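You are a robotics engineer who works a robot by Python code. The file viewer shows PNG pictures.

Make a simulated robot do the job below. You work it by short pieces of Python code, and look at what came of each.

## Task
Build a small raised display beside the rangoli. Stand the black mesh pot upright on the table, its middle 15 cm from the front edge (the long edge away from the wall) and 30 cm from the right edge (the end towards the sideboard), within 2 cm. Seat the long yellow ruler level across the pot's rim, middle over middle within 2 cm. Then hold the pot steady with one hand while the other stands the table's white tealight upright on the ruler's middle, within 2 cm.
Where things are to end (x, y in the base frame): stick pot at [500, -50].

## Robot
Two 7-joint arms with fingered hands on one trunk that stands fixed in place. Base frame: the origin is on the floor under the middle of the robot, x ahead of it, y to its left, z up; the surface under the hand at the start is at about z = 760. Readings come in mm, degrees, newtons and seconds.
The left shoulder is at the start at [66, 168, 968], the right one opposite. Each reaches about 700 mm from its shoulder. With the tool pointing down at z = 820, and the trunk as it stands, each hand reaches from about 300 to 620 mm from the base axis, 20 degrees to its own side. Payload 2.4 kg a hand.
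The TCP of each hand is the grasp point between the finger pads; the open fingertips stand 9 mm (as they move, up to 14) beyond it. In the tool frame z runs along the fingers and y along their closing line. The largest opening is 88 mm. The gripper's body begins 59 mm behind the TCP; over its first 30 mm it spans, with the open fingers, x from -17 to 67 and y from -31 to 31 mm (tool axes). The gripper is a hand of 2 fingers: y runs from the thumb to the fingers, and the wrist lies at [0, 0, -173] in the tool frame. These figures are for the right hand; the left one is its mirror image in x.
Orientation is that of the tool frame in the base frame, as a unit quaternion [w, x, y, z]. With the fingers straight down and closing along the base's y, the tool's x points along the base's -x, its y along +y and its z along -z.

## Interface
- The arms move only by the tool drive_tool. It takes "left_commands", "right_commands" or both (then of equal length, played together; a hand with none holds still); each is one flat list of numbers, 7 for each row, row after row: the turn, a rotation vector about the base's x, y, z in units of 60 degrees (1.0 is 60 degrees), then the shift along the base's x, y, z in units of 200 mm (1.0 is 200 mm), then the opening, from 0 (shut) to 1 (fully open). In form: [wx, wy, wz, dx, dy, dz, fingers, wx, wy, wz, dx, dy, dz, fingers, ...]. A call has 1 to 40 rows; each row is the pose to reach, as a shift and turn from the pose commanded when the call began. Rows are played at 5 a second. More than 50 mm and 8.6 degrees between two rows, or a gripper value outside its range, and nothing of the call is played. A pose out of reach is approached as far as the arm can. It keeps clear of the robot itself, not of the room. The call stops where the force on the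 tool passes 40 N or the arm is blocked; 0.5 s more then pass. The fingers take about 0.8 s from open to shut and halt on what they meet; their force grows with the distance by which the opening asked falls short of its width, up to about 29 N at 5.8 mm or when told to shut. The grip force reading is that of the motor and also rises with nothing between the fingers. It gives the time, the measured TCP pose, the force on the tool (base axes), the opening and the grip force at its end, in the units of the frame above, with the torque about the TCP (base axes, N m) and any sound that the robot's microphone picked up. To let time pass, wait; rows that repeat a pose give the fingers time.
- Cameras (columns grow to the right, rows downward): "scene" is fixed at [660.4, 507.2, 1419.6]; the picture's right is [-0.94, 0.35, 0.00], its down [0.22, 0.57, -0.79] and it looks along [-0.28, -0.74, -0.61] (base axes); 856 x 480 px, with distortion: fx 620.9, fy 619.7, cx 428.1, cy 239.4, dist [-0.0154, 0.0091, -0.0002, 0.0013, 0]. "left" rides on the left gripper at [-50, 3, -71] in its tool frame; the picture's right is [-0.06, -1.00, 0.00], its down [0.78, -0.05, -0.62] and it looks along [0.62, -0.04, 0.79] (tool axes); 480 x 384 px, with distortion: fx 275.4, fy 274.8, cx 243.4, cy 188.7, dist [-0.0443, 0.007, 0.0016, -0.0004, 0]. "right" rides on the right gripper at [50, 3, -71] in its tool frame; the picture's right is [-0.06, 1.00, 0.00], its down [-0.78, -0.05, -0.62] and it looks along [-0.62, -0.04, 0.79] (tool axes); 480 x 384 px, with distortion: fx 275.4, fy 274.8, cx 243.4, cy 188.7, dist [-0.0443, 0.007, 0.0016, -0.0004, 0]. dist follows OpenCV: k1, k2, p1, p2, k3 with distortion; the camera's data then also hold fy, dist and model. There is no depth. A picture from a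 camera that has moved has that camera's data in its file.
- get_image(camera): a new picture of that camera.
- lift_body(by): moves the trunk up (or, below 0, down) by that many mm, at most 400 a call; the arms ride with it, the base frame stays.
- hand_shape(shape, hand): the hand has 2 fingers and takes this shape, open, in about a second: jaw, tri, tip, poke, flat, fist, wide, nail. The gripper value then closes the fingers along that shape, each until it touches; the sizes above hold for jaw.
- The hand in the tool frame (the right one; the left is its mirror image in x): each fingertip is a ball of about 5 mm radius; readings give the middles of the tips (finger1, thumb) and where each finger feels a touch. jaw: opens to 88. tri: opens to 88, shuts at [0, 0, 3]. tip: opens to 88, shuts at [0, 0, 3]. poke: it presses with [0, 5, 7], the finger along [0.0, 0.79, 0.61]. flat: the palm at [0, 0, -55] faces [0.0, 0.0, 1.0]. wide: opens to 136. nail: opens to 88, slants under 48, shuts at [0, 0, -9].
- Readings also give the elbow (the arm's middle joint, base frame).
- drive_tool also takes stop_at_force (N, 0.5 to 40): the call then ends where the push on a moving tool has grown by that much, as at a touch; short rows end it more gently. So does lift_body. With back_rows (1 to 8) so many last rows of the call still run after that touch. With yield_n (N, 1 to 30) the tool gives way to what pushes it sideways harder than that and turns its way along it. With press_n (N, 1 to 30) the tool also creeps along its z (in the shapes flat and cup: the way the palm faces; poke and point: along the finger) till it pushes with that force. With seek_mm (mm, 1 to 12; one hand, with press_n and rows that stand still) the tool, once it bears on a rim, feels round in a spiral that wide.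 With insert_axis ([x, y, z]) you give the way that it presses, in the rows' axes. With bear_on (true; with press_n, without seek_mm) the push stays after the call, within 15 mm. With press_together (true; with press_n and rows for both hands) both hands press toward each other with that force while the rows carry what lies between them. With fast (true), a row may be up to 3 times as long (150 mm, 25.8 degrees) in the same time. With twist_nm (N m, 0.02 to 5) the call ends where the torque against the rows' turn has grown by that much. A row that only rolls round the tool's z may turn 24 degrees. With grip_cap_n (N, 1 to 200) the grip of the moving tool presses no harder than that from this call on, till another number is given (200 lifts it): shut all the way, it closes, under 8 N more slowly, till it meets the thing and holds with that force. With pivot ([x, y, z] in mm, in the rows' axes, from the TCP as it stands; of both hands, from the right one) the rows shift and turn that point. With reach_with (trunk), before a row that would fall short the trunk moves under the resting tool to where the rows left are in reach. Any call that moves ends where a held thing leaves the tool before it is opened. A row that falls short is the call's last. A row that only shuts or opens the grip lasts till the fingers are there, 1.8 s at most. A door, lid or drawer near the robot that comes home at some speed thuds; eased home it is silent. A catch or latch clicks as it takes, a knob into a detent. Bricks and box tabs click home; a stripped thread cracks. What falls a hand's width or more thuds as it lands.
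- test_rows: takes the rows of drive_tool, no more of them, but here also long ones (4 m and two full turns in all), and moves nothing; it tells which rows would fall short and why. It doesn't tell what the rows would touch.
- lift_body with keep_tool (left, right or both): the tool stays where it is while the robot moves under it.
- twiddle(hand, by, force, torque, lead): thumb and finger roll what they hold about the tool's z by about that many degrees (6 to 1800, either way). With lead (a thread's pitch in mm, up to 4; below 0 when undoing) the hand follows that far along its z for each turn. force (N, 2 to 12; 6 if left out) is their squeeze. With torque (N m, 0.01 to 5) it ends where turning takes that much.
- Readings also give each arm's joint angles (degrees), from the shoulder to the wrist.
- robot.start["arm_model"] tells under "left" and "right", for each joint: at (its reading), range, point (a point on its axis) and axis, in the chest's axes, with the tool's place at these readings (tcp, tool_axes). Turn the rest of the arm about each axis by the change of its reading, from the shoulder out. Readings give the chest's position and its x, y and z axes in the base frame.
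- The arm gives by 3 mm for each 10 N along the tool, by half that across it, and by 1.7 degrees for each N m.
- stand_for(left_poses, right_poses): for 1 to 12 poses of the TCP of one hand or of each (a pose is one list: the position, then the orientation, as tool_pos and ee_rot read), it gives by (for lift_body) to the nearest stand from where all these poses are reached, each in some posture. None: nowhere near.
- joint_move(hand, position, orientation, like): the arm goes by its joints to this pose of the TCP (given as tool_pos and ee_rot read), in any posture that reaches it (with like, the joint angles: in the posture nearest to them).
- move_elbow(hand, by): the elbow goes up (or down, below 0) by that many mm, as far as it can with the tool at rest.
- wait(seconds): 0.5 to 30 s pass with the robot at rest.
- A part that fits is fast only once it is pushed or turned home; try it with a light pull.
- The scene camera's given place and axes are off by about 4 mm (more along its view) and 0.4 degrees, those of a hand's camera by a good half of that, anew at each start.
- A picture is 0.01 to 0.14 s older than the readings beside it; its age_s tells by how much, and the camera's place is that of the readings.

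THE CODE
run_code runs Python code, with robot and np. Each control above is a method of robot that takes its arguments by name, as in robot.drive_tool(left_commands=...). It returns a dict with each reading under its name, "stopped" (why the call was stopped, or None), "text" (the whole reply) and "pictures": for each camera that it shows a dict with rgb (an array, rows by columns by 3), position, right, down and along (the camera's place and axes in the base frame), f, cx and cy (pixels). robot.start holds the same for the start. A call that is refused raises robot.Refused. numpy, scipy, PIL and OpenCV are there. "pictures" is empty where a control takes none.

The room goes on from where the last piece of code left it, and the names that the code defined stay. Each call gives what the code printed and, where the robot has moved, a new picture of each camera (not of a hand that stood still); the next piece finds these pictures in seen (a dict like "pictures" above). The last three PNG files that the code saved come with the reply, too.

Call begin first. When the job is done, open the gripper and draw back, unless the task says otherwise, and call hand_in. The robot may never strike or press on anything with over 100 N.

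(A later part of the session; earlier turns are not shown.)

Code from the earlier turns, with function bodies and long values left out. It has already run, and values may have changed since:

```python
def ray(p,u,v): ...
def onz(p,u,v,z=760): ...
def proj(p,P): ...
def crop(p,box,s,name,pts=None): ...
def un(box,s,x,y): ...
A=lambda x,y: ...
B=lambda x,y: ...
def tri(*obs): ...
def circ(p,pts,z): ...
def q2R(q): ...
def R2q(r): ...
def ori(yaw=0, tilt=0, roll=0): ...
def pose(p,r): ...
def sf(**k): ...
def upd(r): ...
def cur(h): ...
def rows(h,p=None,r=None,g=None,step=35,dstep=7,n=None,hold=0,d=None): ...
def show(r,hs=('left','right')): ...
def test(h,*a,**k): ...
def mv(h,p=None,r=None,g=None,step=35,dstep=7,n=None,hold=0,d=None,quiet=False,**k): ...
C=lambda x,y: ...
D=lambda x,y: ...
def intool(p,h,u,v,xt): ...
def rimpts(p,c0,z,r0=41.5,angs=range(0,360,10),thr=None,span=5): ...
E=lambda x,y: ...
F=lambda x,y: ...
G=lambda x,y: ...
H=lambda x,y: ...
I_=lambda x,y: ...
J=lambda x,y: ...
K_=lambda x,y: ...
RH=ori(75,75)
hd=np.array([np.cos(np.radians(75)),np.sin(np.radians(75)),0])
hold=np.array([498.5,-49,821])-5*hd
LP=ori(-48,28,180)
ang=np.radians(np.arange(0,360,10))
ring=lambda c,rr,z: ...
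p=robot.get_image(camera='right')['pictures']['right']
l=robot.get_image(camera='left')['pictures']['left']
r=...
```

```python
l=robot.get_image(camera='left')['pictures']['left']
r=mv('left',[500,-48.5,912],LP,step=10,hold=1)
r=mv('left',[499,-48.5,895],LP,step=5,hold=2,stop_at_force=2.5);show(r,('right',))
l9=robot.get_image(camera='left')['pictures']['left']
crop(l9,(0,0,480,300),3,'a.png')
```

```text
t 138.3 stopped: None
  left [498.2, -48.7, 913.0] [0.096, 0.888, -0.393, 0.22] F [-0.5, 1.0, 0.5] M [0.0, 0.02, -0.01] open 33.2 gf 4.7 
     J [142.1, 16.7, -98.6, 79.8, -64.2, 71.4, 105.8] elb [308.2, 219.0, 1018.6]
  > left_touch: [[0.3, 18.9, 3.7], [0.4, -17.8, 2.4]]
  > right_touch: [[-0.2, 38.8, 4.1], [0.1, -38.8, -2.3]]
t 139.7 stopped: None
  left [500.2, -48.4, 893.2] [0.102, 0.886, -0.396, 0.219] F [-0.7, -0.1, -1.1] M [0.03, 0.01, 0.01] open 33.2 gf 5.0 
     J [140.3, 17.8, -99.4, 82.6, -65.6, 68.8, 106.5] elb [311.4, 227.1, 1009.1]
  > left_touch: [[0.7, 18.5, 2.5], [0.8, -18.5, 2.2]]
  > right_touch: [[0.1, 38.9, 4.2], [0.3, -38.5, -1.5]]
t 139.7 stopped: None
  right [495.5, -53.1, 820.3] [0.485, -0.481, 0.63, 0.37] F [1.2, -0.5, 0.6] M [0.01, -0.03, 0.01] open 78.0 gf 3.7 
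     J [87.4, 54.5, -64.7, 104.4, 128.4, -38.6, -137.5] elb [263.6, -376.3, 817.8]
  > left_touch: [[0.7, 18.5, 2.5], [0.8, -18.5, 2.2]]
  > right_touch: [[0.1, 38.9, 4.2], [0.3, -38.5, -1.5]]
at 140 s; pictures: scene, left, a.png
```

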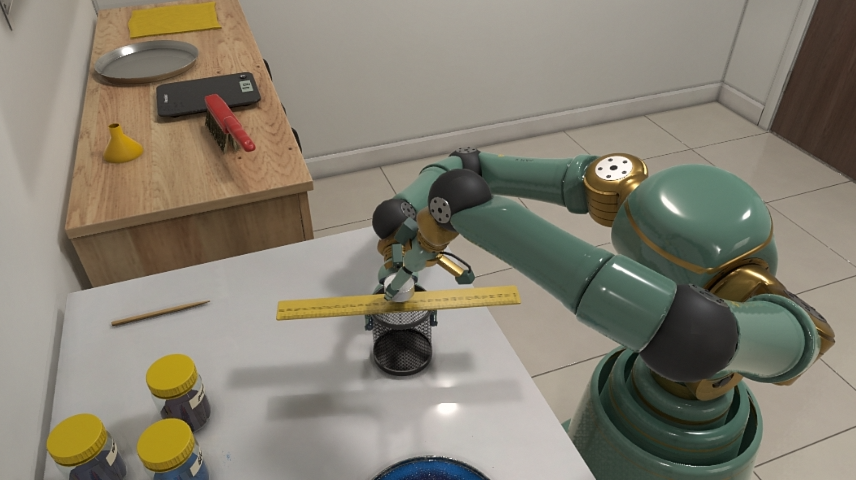

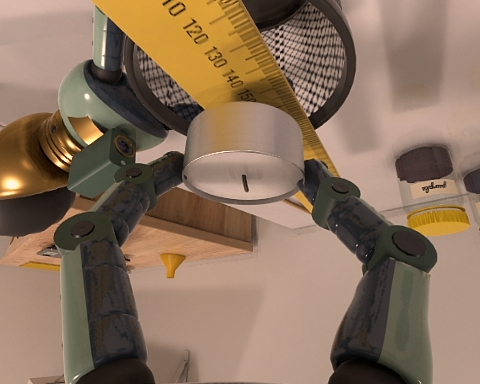

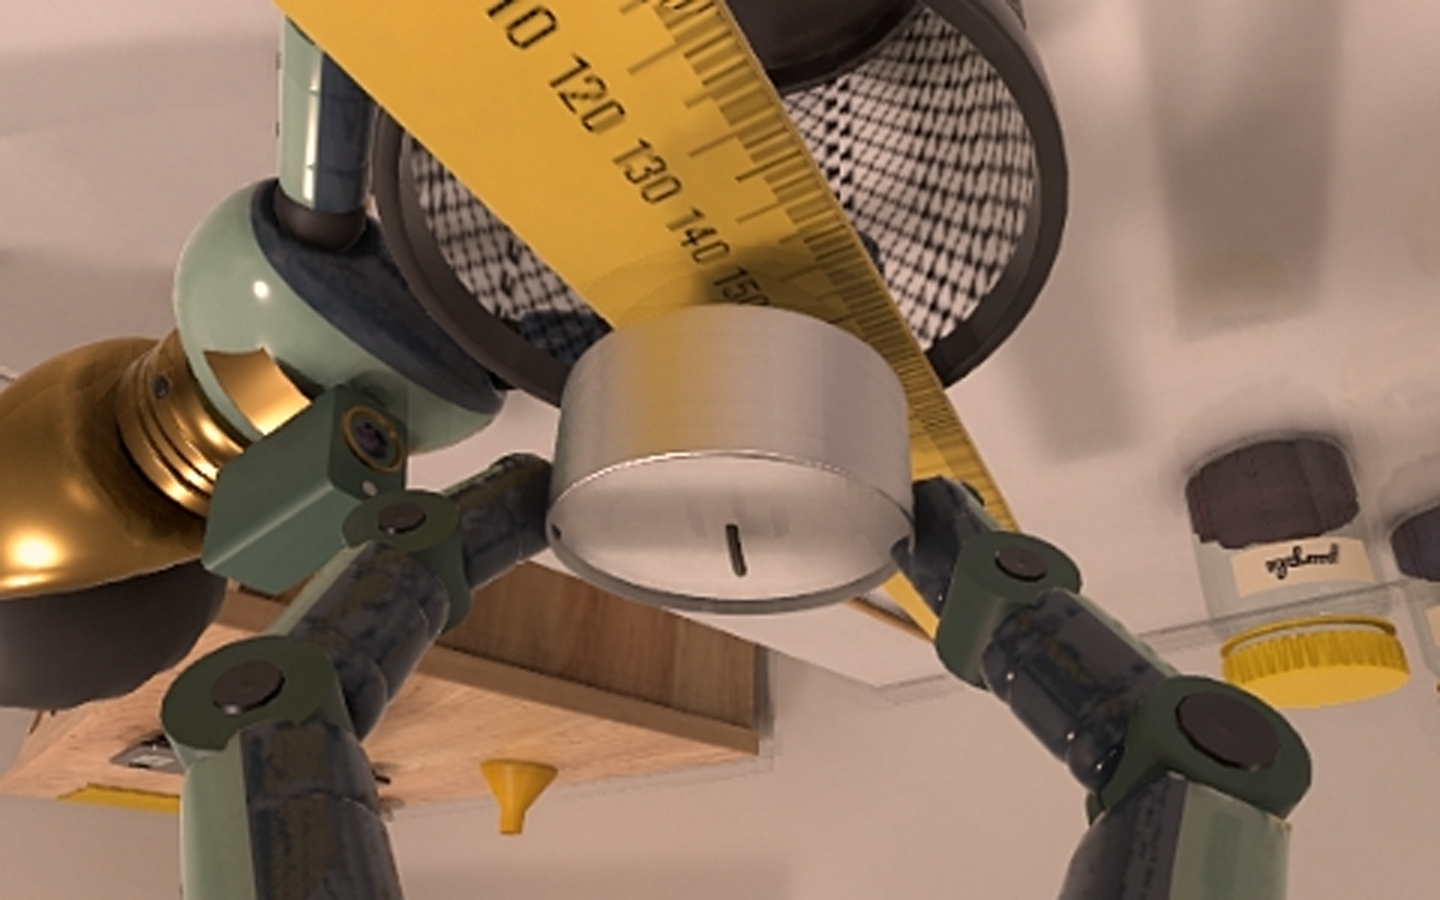

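```python
for z in (858,860,862):
    e1,e2=onz(l9,*C(272,0),z),onz(l9,*C(612,327),z); i1,i2=onz(l9,*C(722,0),z),onz(l9,*C(945,388),z)
    u=(i2-i1)/np.linalg.norm(i2-i1);n=np.array([-u[1],u[0],0])
    m120,m130,m140=[onz(l9,*C(*q),z) for q in [(630,73),(690,155),(738,222)]]
    w=((i1+i2)/2-(e1+e2)/2)@n
    s=(m120@u+30+m130@u+20+m140@u+10)/3;t=((i1+i2+e1+e2)/4)@n
    print(z,'w',round(w,1),'20mm=',round((m140-m120)@u,1),'mid',s*u+t*n,np.degrees(np.arctan2(u[1],u[0])))
P,Rr=cur('left')
for dz in (2,3,4): print(circ(l9,[C(*q) for q in [(545,530),(730,452),(916,545),(735,614),(620,595),(850,592)]],P[2]+dz),P)
```

```text
858 w 35.8 20mm= 21.2 mid [501.2 -51.6   0. ] -14.712910486483812
860 w 34.8 20mm= 20.6 mid [500.2 -50.1   0. ] -14.7129104864838
862 w 33.9 20mm= 20.1 mid [499.2 -48.7   0. ] -14.71291048648378
[501.  -50.4  19.7] [500.2 -48.4 893.2]
[499.6 -48.9  19.2] [500.2 -48.4 893.2]
[498.1 -47.4  18.7] [500.2 -48.4 893.2]
at 140 s; pictures: none, as the robot has not moved
```

```python
r=mv('left',d=[0,0,-11],n=4,hold=1,stop_at_force=2)
if r['stopped'] is None:
    p0,_=cur('left')
    r=mv('left',d=[500.2-p0[0],-48.6-p0[1],870-p0[2]],n=14,stop_at_force=1.5)
r=upd(robot.wait(seconds=0.8));show(r);print(r['left_mean force'],r['right_mean force'])
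l10=robot.get_image(camera='left')['pictures']['left'];crop(l10,(0,0,480,300),3,'a.png')
```

```text
t 141.2 stopped: None
  left [500.0, -47.2, 882.0] [0.102, 0.886, -0.397, 0.219] F [0.1, -0.2, -0.9] M [-0.01, 0.01, -0.02] open 33.2 gf 4.8 
     J [139.5, 18.5, -100.1, 84.7, -66.7, 67.2, 107.6] elb [313.0, 226.5, 1003.9]
  > left_touch: [[-0.4, 18.9, 3.3], [-0.6, -18.1, 3.0]]
  > right_touch: [[-0.2, 39.2, 4.2], [0.0, -39.5, -1.7]]
t 144.1 stopped: stopped in row 12 (left hand): the force on the tool changed by as much as was asked; the commanded pose now lies on the row's line, as far along as the tool got
  left [499.8, -49.3, 876.3] [0.102, 0.886, -0.397, 0.219] F [-0.1, 0.0, 0.3] M [0.0, 0.02, -0.01] open 33.2 gf 5.1 
     J [138.9, 18.6, -100.6, 85.5, -67.5, 66.2, 108.2] elb [312.5, 230.5, 1004.9]
  > left_touch: [[0.1, 19.1, 3.6], [-0.5, -18.2, 3.1]]
  > right_touch: [[0.0, 39.3, 4.5], [-0.2, -39.7, -1.4]]
t 144.9 stopped: None
  left [499.9, -49.7, 876.4] [0.102, 0.886, -0.397, 0.219] F [0.3, 0.0, 0.4] M [0.0, -0.04, -0.05] open 33.2 gf 5.2 
     J [138.9, 18.5, -100.5, 85.4, -67.5, 66.2, 108.2] elb [312.5, 230.5, 1004.9]
  right [495.5, -53.0, 820.3] [0.485, -0.481, 0.63, 0.37] F [-0.5, 0.8, 1.0] M [-0.01, -0.01, 0.0] open 78.0 gf 4.4 
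     J [87.4, 54.5, -64.7, 104.4, 128.3, -38.6, -137.5] elb [263.6, -376.3, 817.8]
  > left_touch: [[-0.2, 19.0, 3.8], [0.6, -18.6, 2.6]]
  > right_touch: [[0.0, 38.6, 4.5], [-0.2, -39.1, -2.4]]
[-0.01, 0.11, 0.41] [-0.25, -0.02, 0.03]
at 145 s; pictures: scene, left, a.png
```

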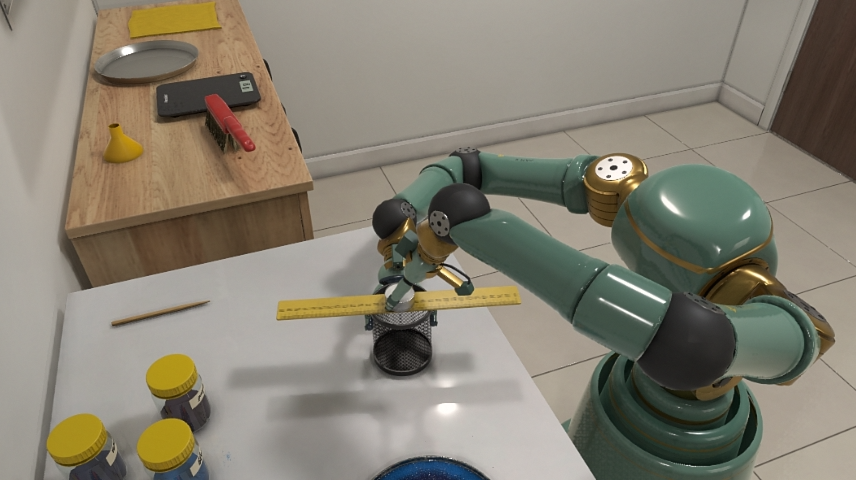

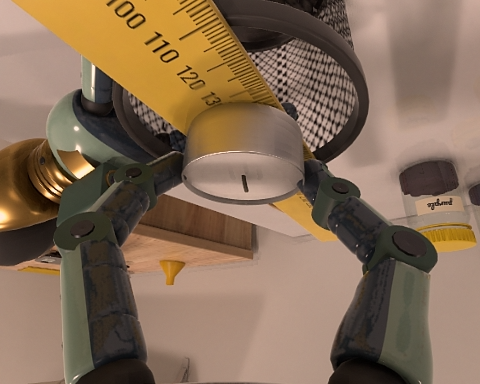

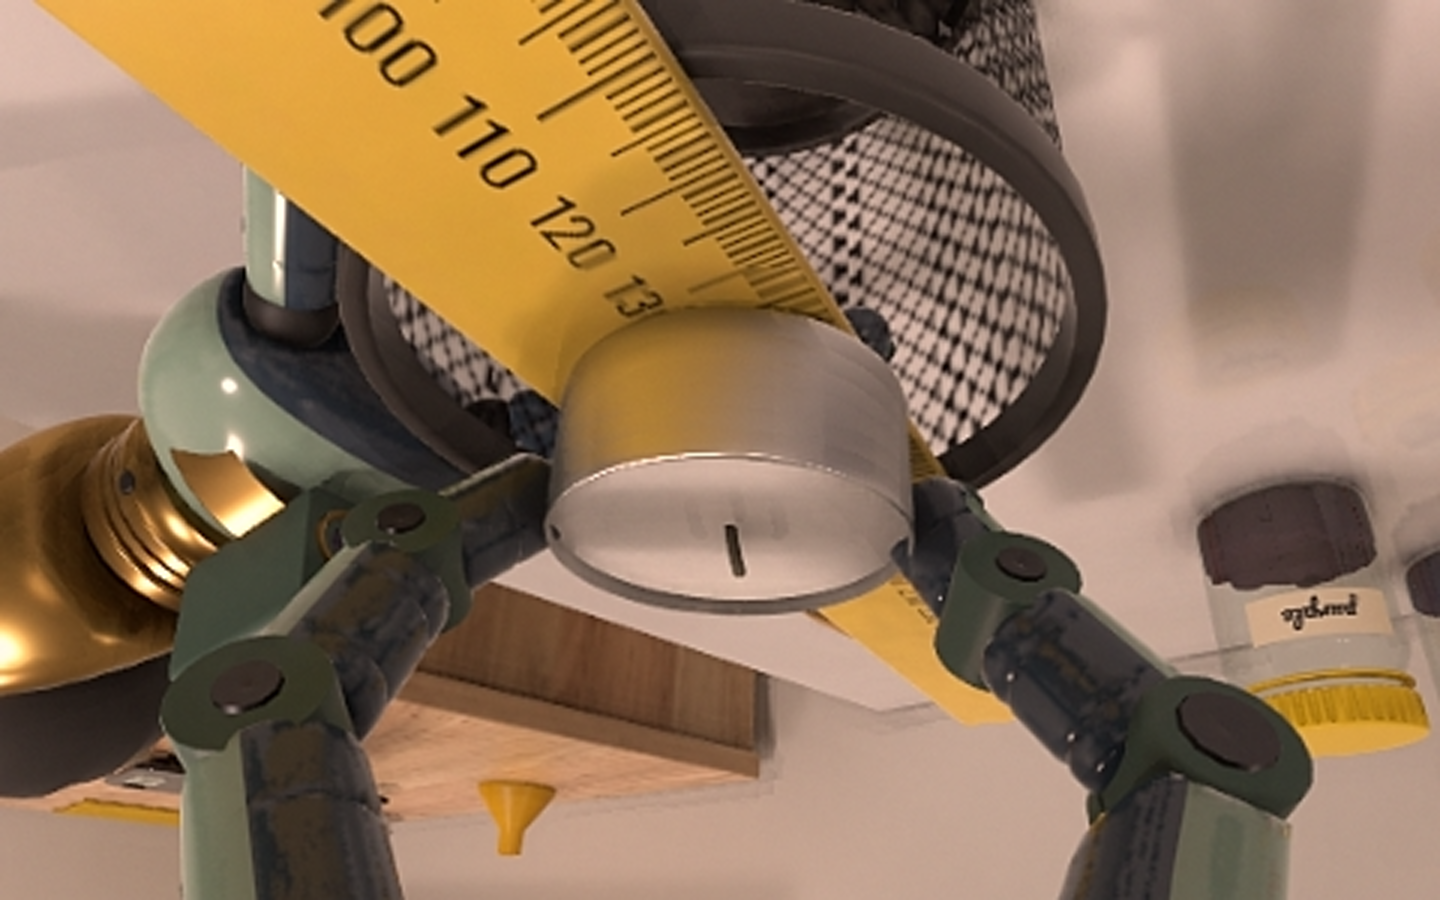

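```python
r=mv('left',g=0.6,n=1,hold=5);print(r['left_fingertips'],r.get('left_touch'))
```

```text
t 146.8 stopped: None
  left [499.9, -49.7, 876.4] [0.102, 0.886, -0.397, 0.219] F [0.4, 0.9, 0.8] M [0.02, -0.02, 0.02] open 52.4 gf 0.0 
     J [138.9, 18.5, -100.5, 85.4, -67.5, 66.2, 108.2] elb [312.5, 230.5, 1004.9]
  > right_touch: [[-0.3, 38.4, 4.2], [-0.1, -38.6, -1.4]]
[[0.8, 32.7, 3.5], [0.6, -32.4, 3.7]] None
at 147 s; pictures: scene, left
```

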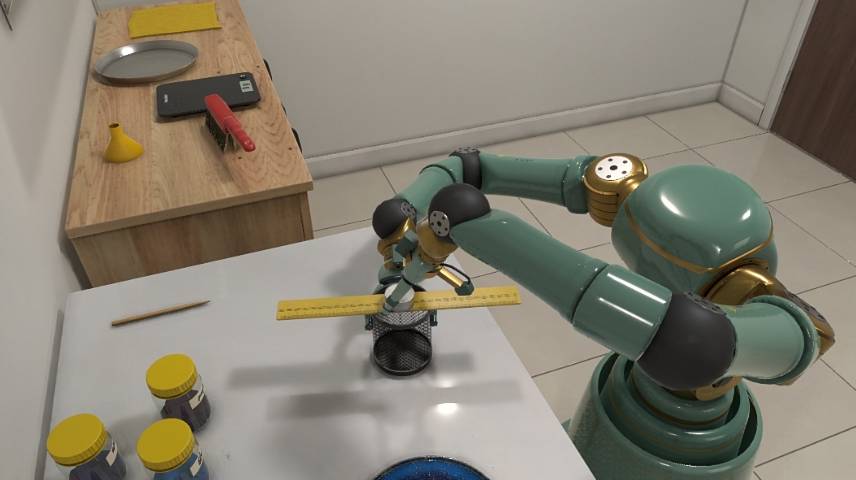

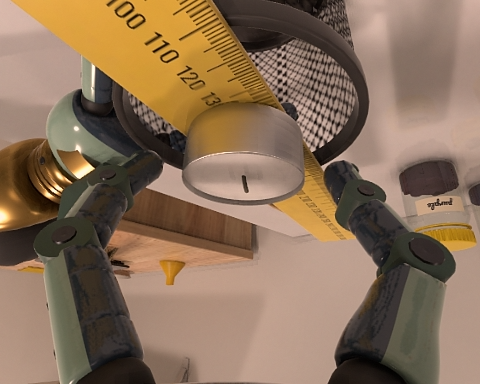

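```python
zl=LP.apply([0,0,1])
r=mv('left',d=-35*zl,step=6)
r=mv('left',d=-55*zl+[-10,15,0],step=12,hold=1)
show(r,('right',))
for g in (0.62,0.7,0.88):
    r=mv('right',g=g,n=1,hold=2,quiet=True);print(g,r['right_opening'],r.get('right_touch'))
```

```text
t 148.4 stopped: None
  left [488.9, -37.8, 904.3] [0.102, 0.886, -0.396, 0.219] F [0.3, -0.2, -0.1] M [0.01, 0.01, -0.01] open 52.4 gf 0.0 
     J [142.0, 20.5, -98.3, 85.4, -64.9, 70.4, 107.3] elb [303.8, 237.6, 1015.0]
  > right_touch: [[0.2, 39.2, 4.2], [-0.1, -38.7, -1.8]]
t 150.1 stopped: None
  left [461.5, -3.3, 954.8] [0.102, 0.886, -0.397, 0.219] F [0.0, 0.6, 1.2] M [-0.02, 0.02, 0.04] open 52.4 gf 0.1 
     J [147.5, 26.4, -94.8, 87.6, -60.5, 77.7, 106.1] elb [279.1, 265.7, 1028.7]
  > right_touch: [[-0.2, 38.8, 3.7], [0.4, -38.8, -1.5]]
t 150.1 stopped: None
  right [495.5, -52.9, 820.3] [0.485, -0.481, 0.63, 0.37] F [0.8, 0.0, 0.8] M [0.03, 0.0, 0.0] open 78.1 gf 3.9 
     J [87.4, 54.5, -64.7, 104.4, 128.4, -38.6, -137.5] elb [263.6, -376.3, 817.8]
  > right_touch: [[-0.2, 38.8, 3.7], [0.4, -38.8, -1.5]]
0.62 84.4 None
0.7 91.3 None
0.88 119.3 None
at 154 s; pictures: scene, right, left
```

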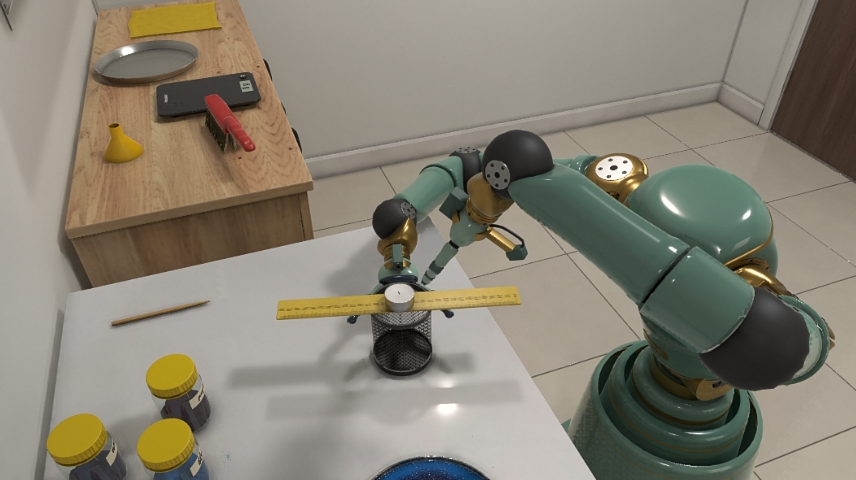

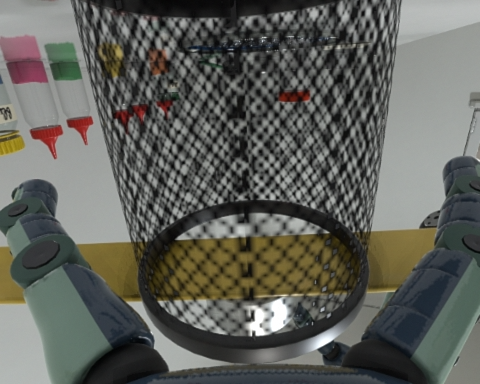

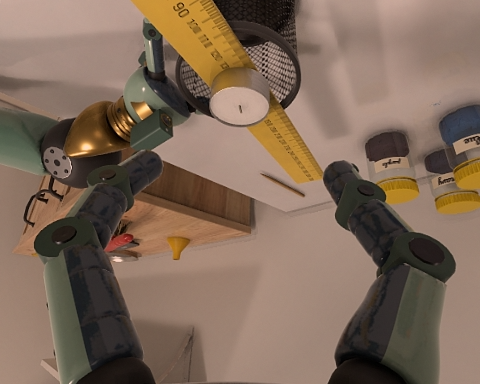

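```python
r=mv('right',d=-50*hd,step=7,stop_at_force=3)
if r['stopped'] is None:
    r=mv('right',d=-60*hd+[0,0,5],step=12)
    r=mv('right',d=-40*hd+[0,0,75],g=1.0,step=18,hold=1)
    r=mv('left',[410,90,1000],ori(-45,15,180),g=1.0,step=20,hold=2)
r=upd(robot.wait(seconds=3))
FS={k:robot.get_image(camera=k)['pictures'][k] for k in('scene','left','right')}
crop(FS['scene'],(260,250,540,400),5,'a.png');crop(FS['left'],(0,0,300,240),4,'b.png');crop(FS['right'],(60,0,440,140),3,'c.png')
```

```text
t 156.8 stopped: None
  right [484.2, -100.3, 820.3] [0.485, -0.481, 0.63, 0.37] F [-0.4, 0.0, 0.4] M [-0.01, -0.01, -0.01] open 119.3 gf 0.1 
     J [81.9, 62.0, -58.3, 105.3, 134.7, -44.3, -144.1] elb [227.8, -396.0, 814.7]
t 158.5 stopped: None
  right [466.5, -159.4, 825.8] [0.485, -0.481, 0.63, 0.369] F [-0.3, -0.3, -0.5] M [0.03, 0.05, 0.02] open 119.3 gf 0.1 
     J [74.0, 69.9, -48.5, 103.7, 142.0, -53.0, -150.9] elb [194.1, -414.3, 818.1]
t 160.7 stopped: None
  right [457.7, -196.0, 898.4] [0.485, -0.481, 0.63, 0.37] F [0.2, 0.3, 0.0] M [-0.01, -0.01, 0.03] open 135.6 gf 0.1 
     J [82.2, 72.0, -42.7, 98.7, 143.5, -64.4, -142.4] elb [190.3, -418.9, 842.8]
t 162.3 stopped: None
  left [410.1, 91.1, 1000.3] [0.051, 0.916, -0.379, 0.123] F [-0.8, 0.6, 1.4] M [-0.01, 0.01, 0.03] open 86.4 gf 0.0 
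     J [155.6, 34.9, -93.9, 85.6, -52.7, 100.8, 103.0] elb [243.7, 299.2, 1045.1]
at 165 s; pictures: scene, right, left, a.png, b.png, c.png
```

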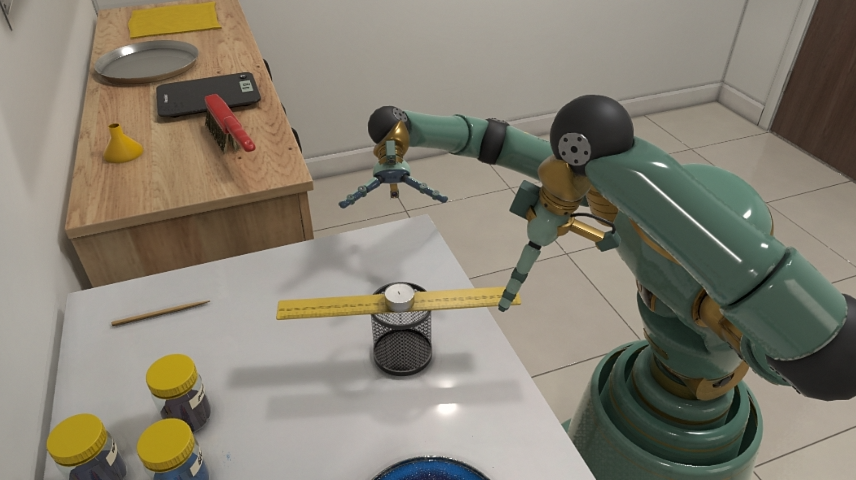

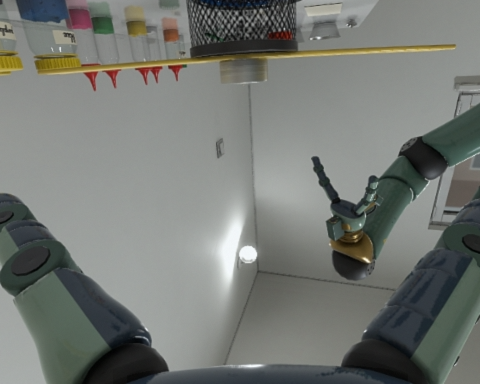

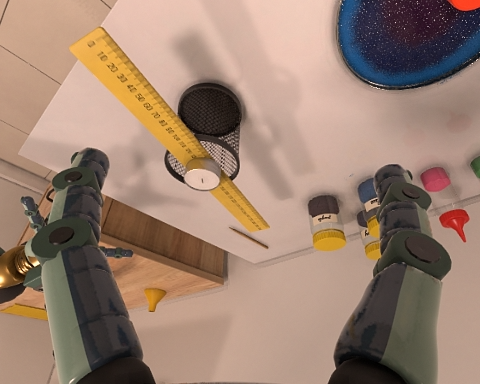

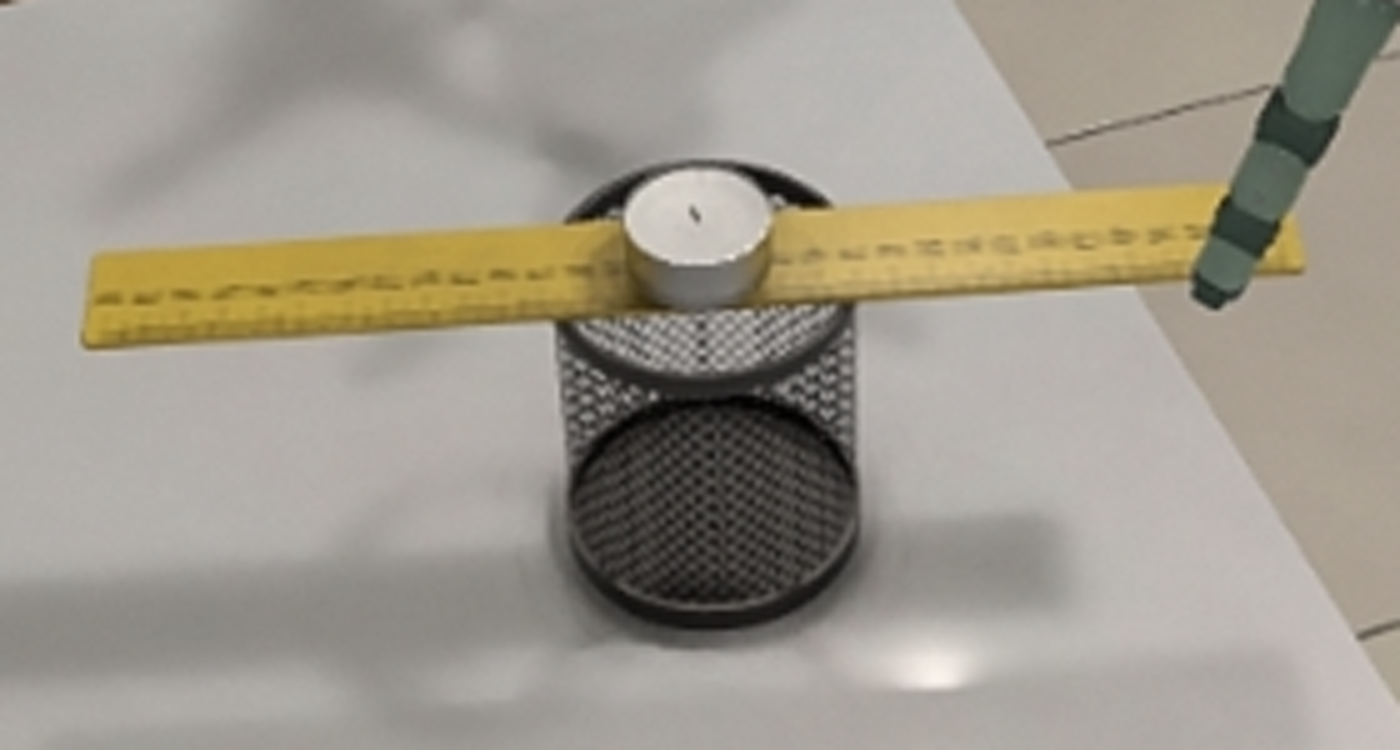

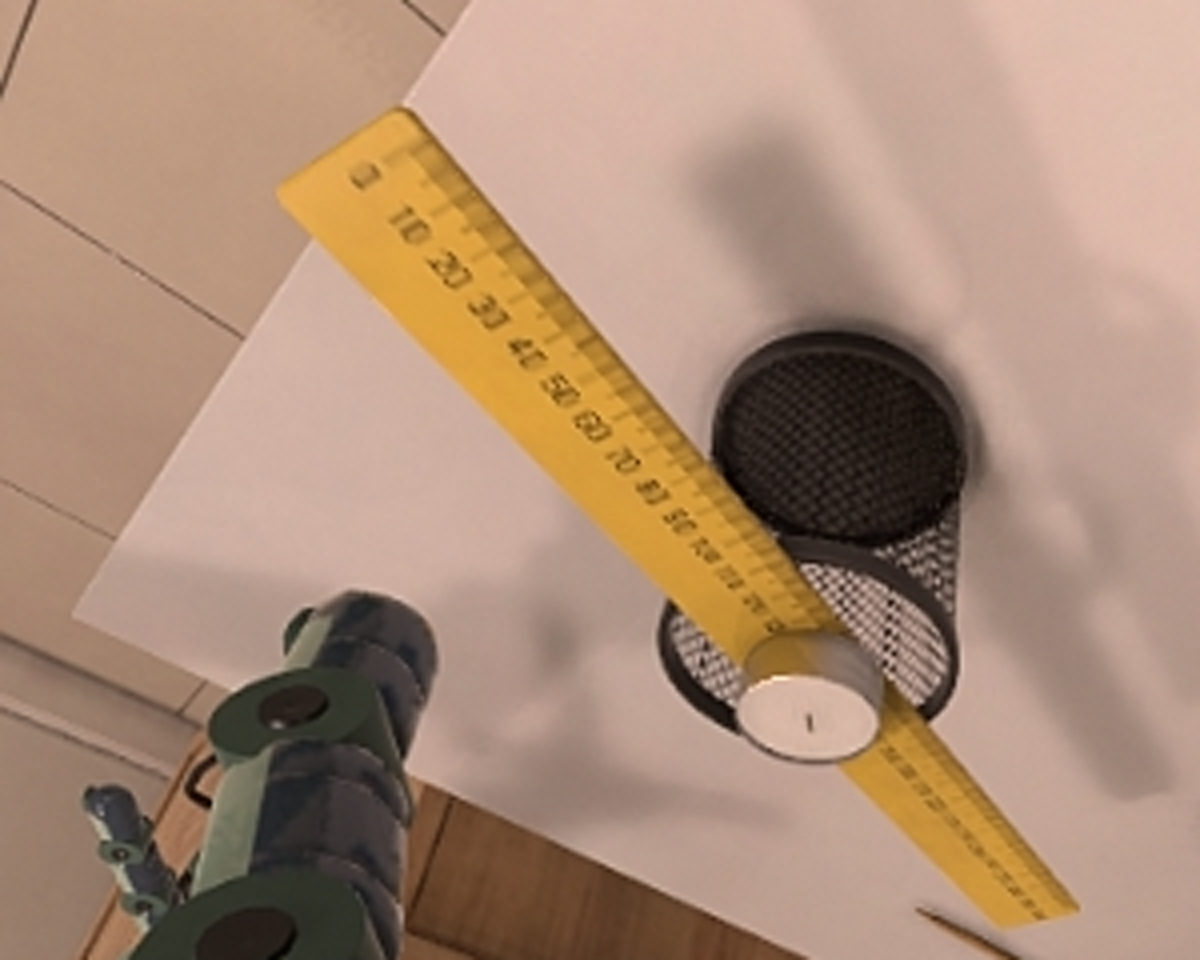

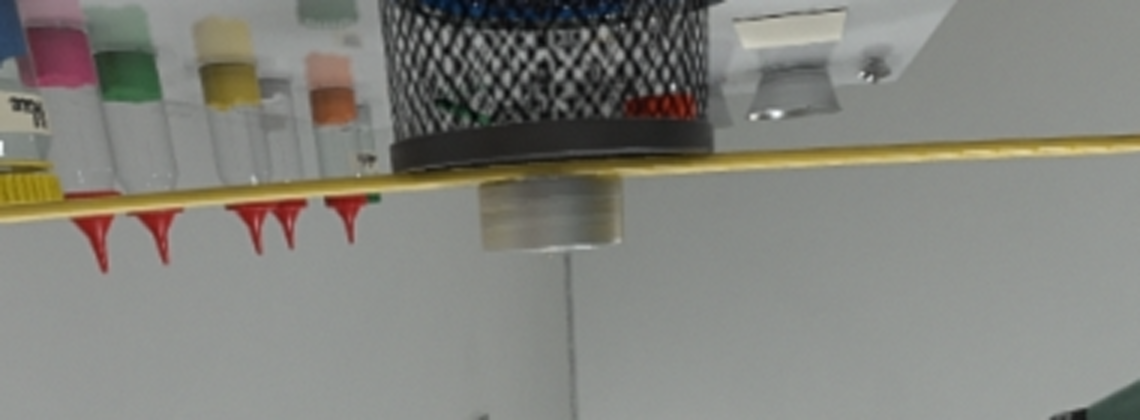

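```python
fl=FS['left'];fr=FS['right']
cs=[onz(fl,*E(*q),861.5) for q in [(274,192),(404,105),(1082,910),(1003,928)]]
print('ruler corners',np.array(cs),'mid',np.mean(cs,0))
print('tealight',circ(fl,[E(*q) for q in [(736,712),(805,675),(881,722),(812,765)]],878))
print('pot rim',circ(fl,[E(*q) for q in [(657,640),(675,690),(720,725),(960,660),(935,590),(860,545),(935,715)]],858))
print('pot base',circ(fl,[E(*q) for q in [(711,440),(750,360),(835,331),(920,365),(968,450)]],762))
print('table corner',onz(fl,*E(72,617),761),'front edge',onz(fl,*E(472,0),761))
for q,c_ in [((37,71),(cs[2]+cs[3])/2),((456,46),(cs[0]+cs[1])/2)]:
    o,d_=ray(fr,*q);k=np.linalg.norm(c_[:2]-o[:2])/np.linalg.norm(d_[:2]);print('ruler end z',(o+k*d_)[2])
r=mv('left',[400,300,1010],ori(10,10,180),step=22,dstep=5,hold=2)
l=robot.get_image(camera='left')['pictures']['left'];crop(l,(0,0,480,330),3,'a.png')
```

```text
ruler corners [[ 344.7  -23.   861.5]
 [ 353.7    9.   861.5]
 [ 649.2  -72.7  861.5]
 [ 641.6 -103.9  861.5]] mid [497.3 -47.7 861.5]
tealight [498.3 -48.4  19. ]
pot rim [493.8 -46.9  42.1]
pot base [497.9 -51.8  41.7]
table corner [ 349.5 -346.3  761. ] front edge [349.8 -21.8 761. ]
ruler end z 857.504224475604
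ruler end z 858.858918062496
t 168.1 stopped: None
  left [400.5, 286.7, 1009.0] [-0.003, 0.994, 0.058, 0.09] F [-0.5, 1.0, 0.2] M [-0.01, -0.02, -0.02] open 86.4 gf 0.2 
     J [169.9, 51.5, -113.6, 79.1, -62.8, 115.5, 123.3] elb [182.2, 365.2, 1029.1]
  > left hand out of reach, approached as far as the arm can: row 12 (row 12: joint 1, 6 at its end (1 is at the shoulder); short by 14.0 mm and 3.0 degrees)
at 168 s; pictures: scene, left, a.png
```

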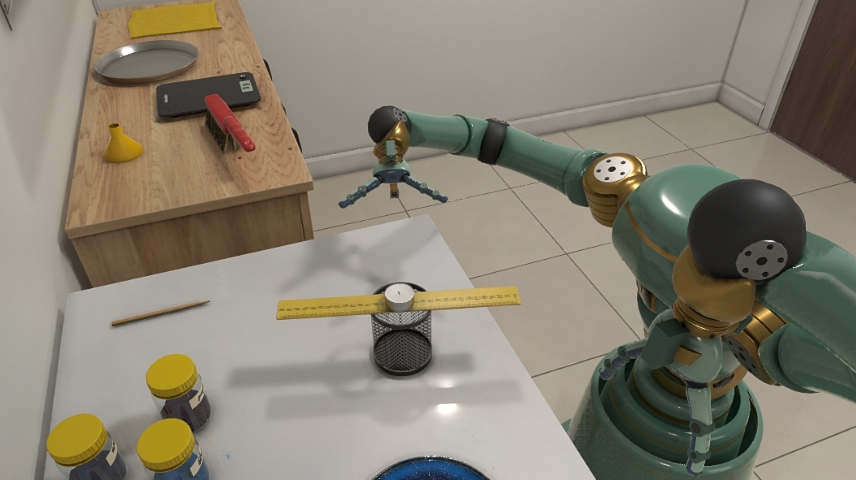

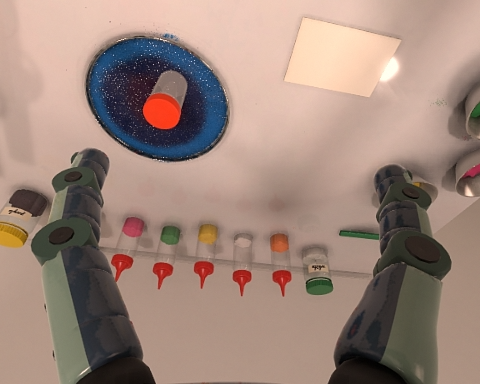

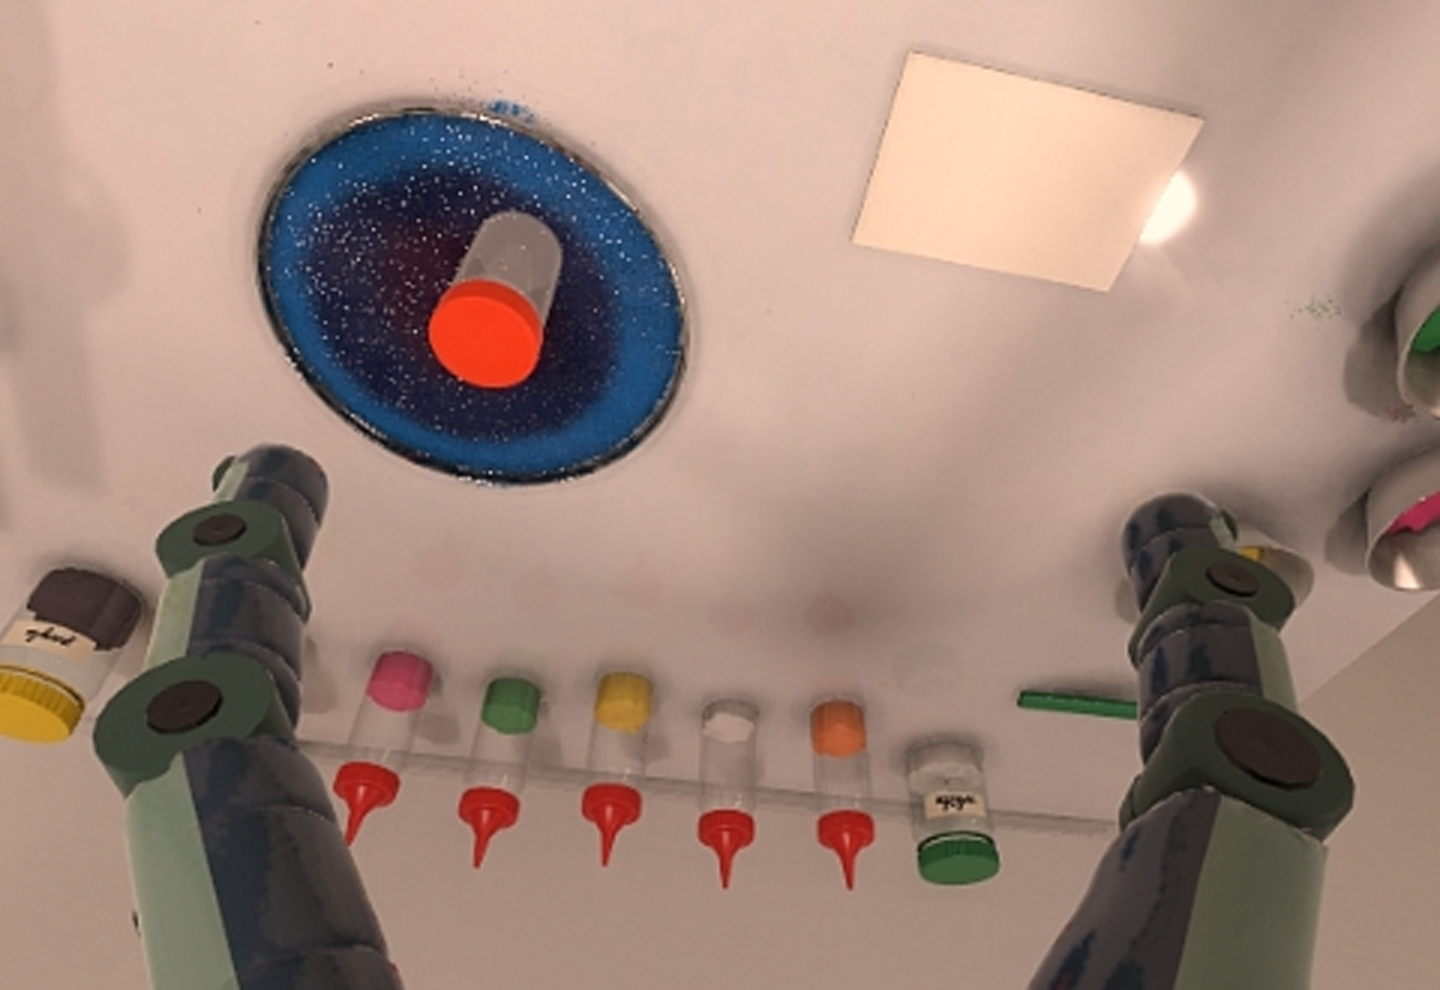

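Request:
hand_in()

```text
Handed in.
```

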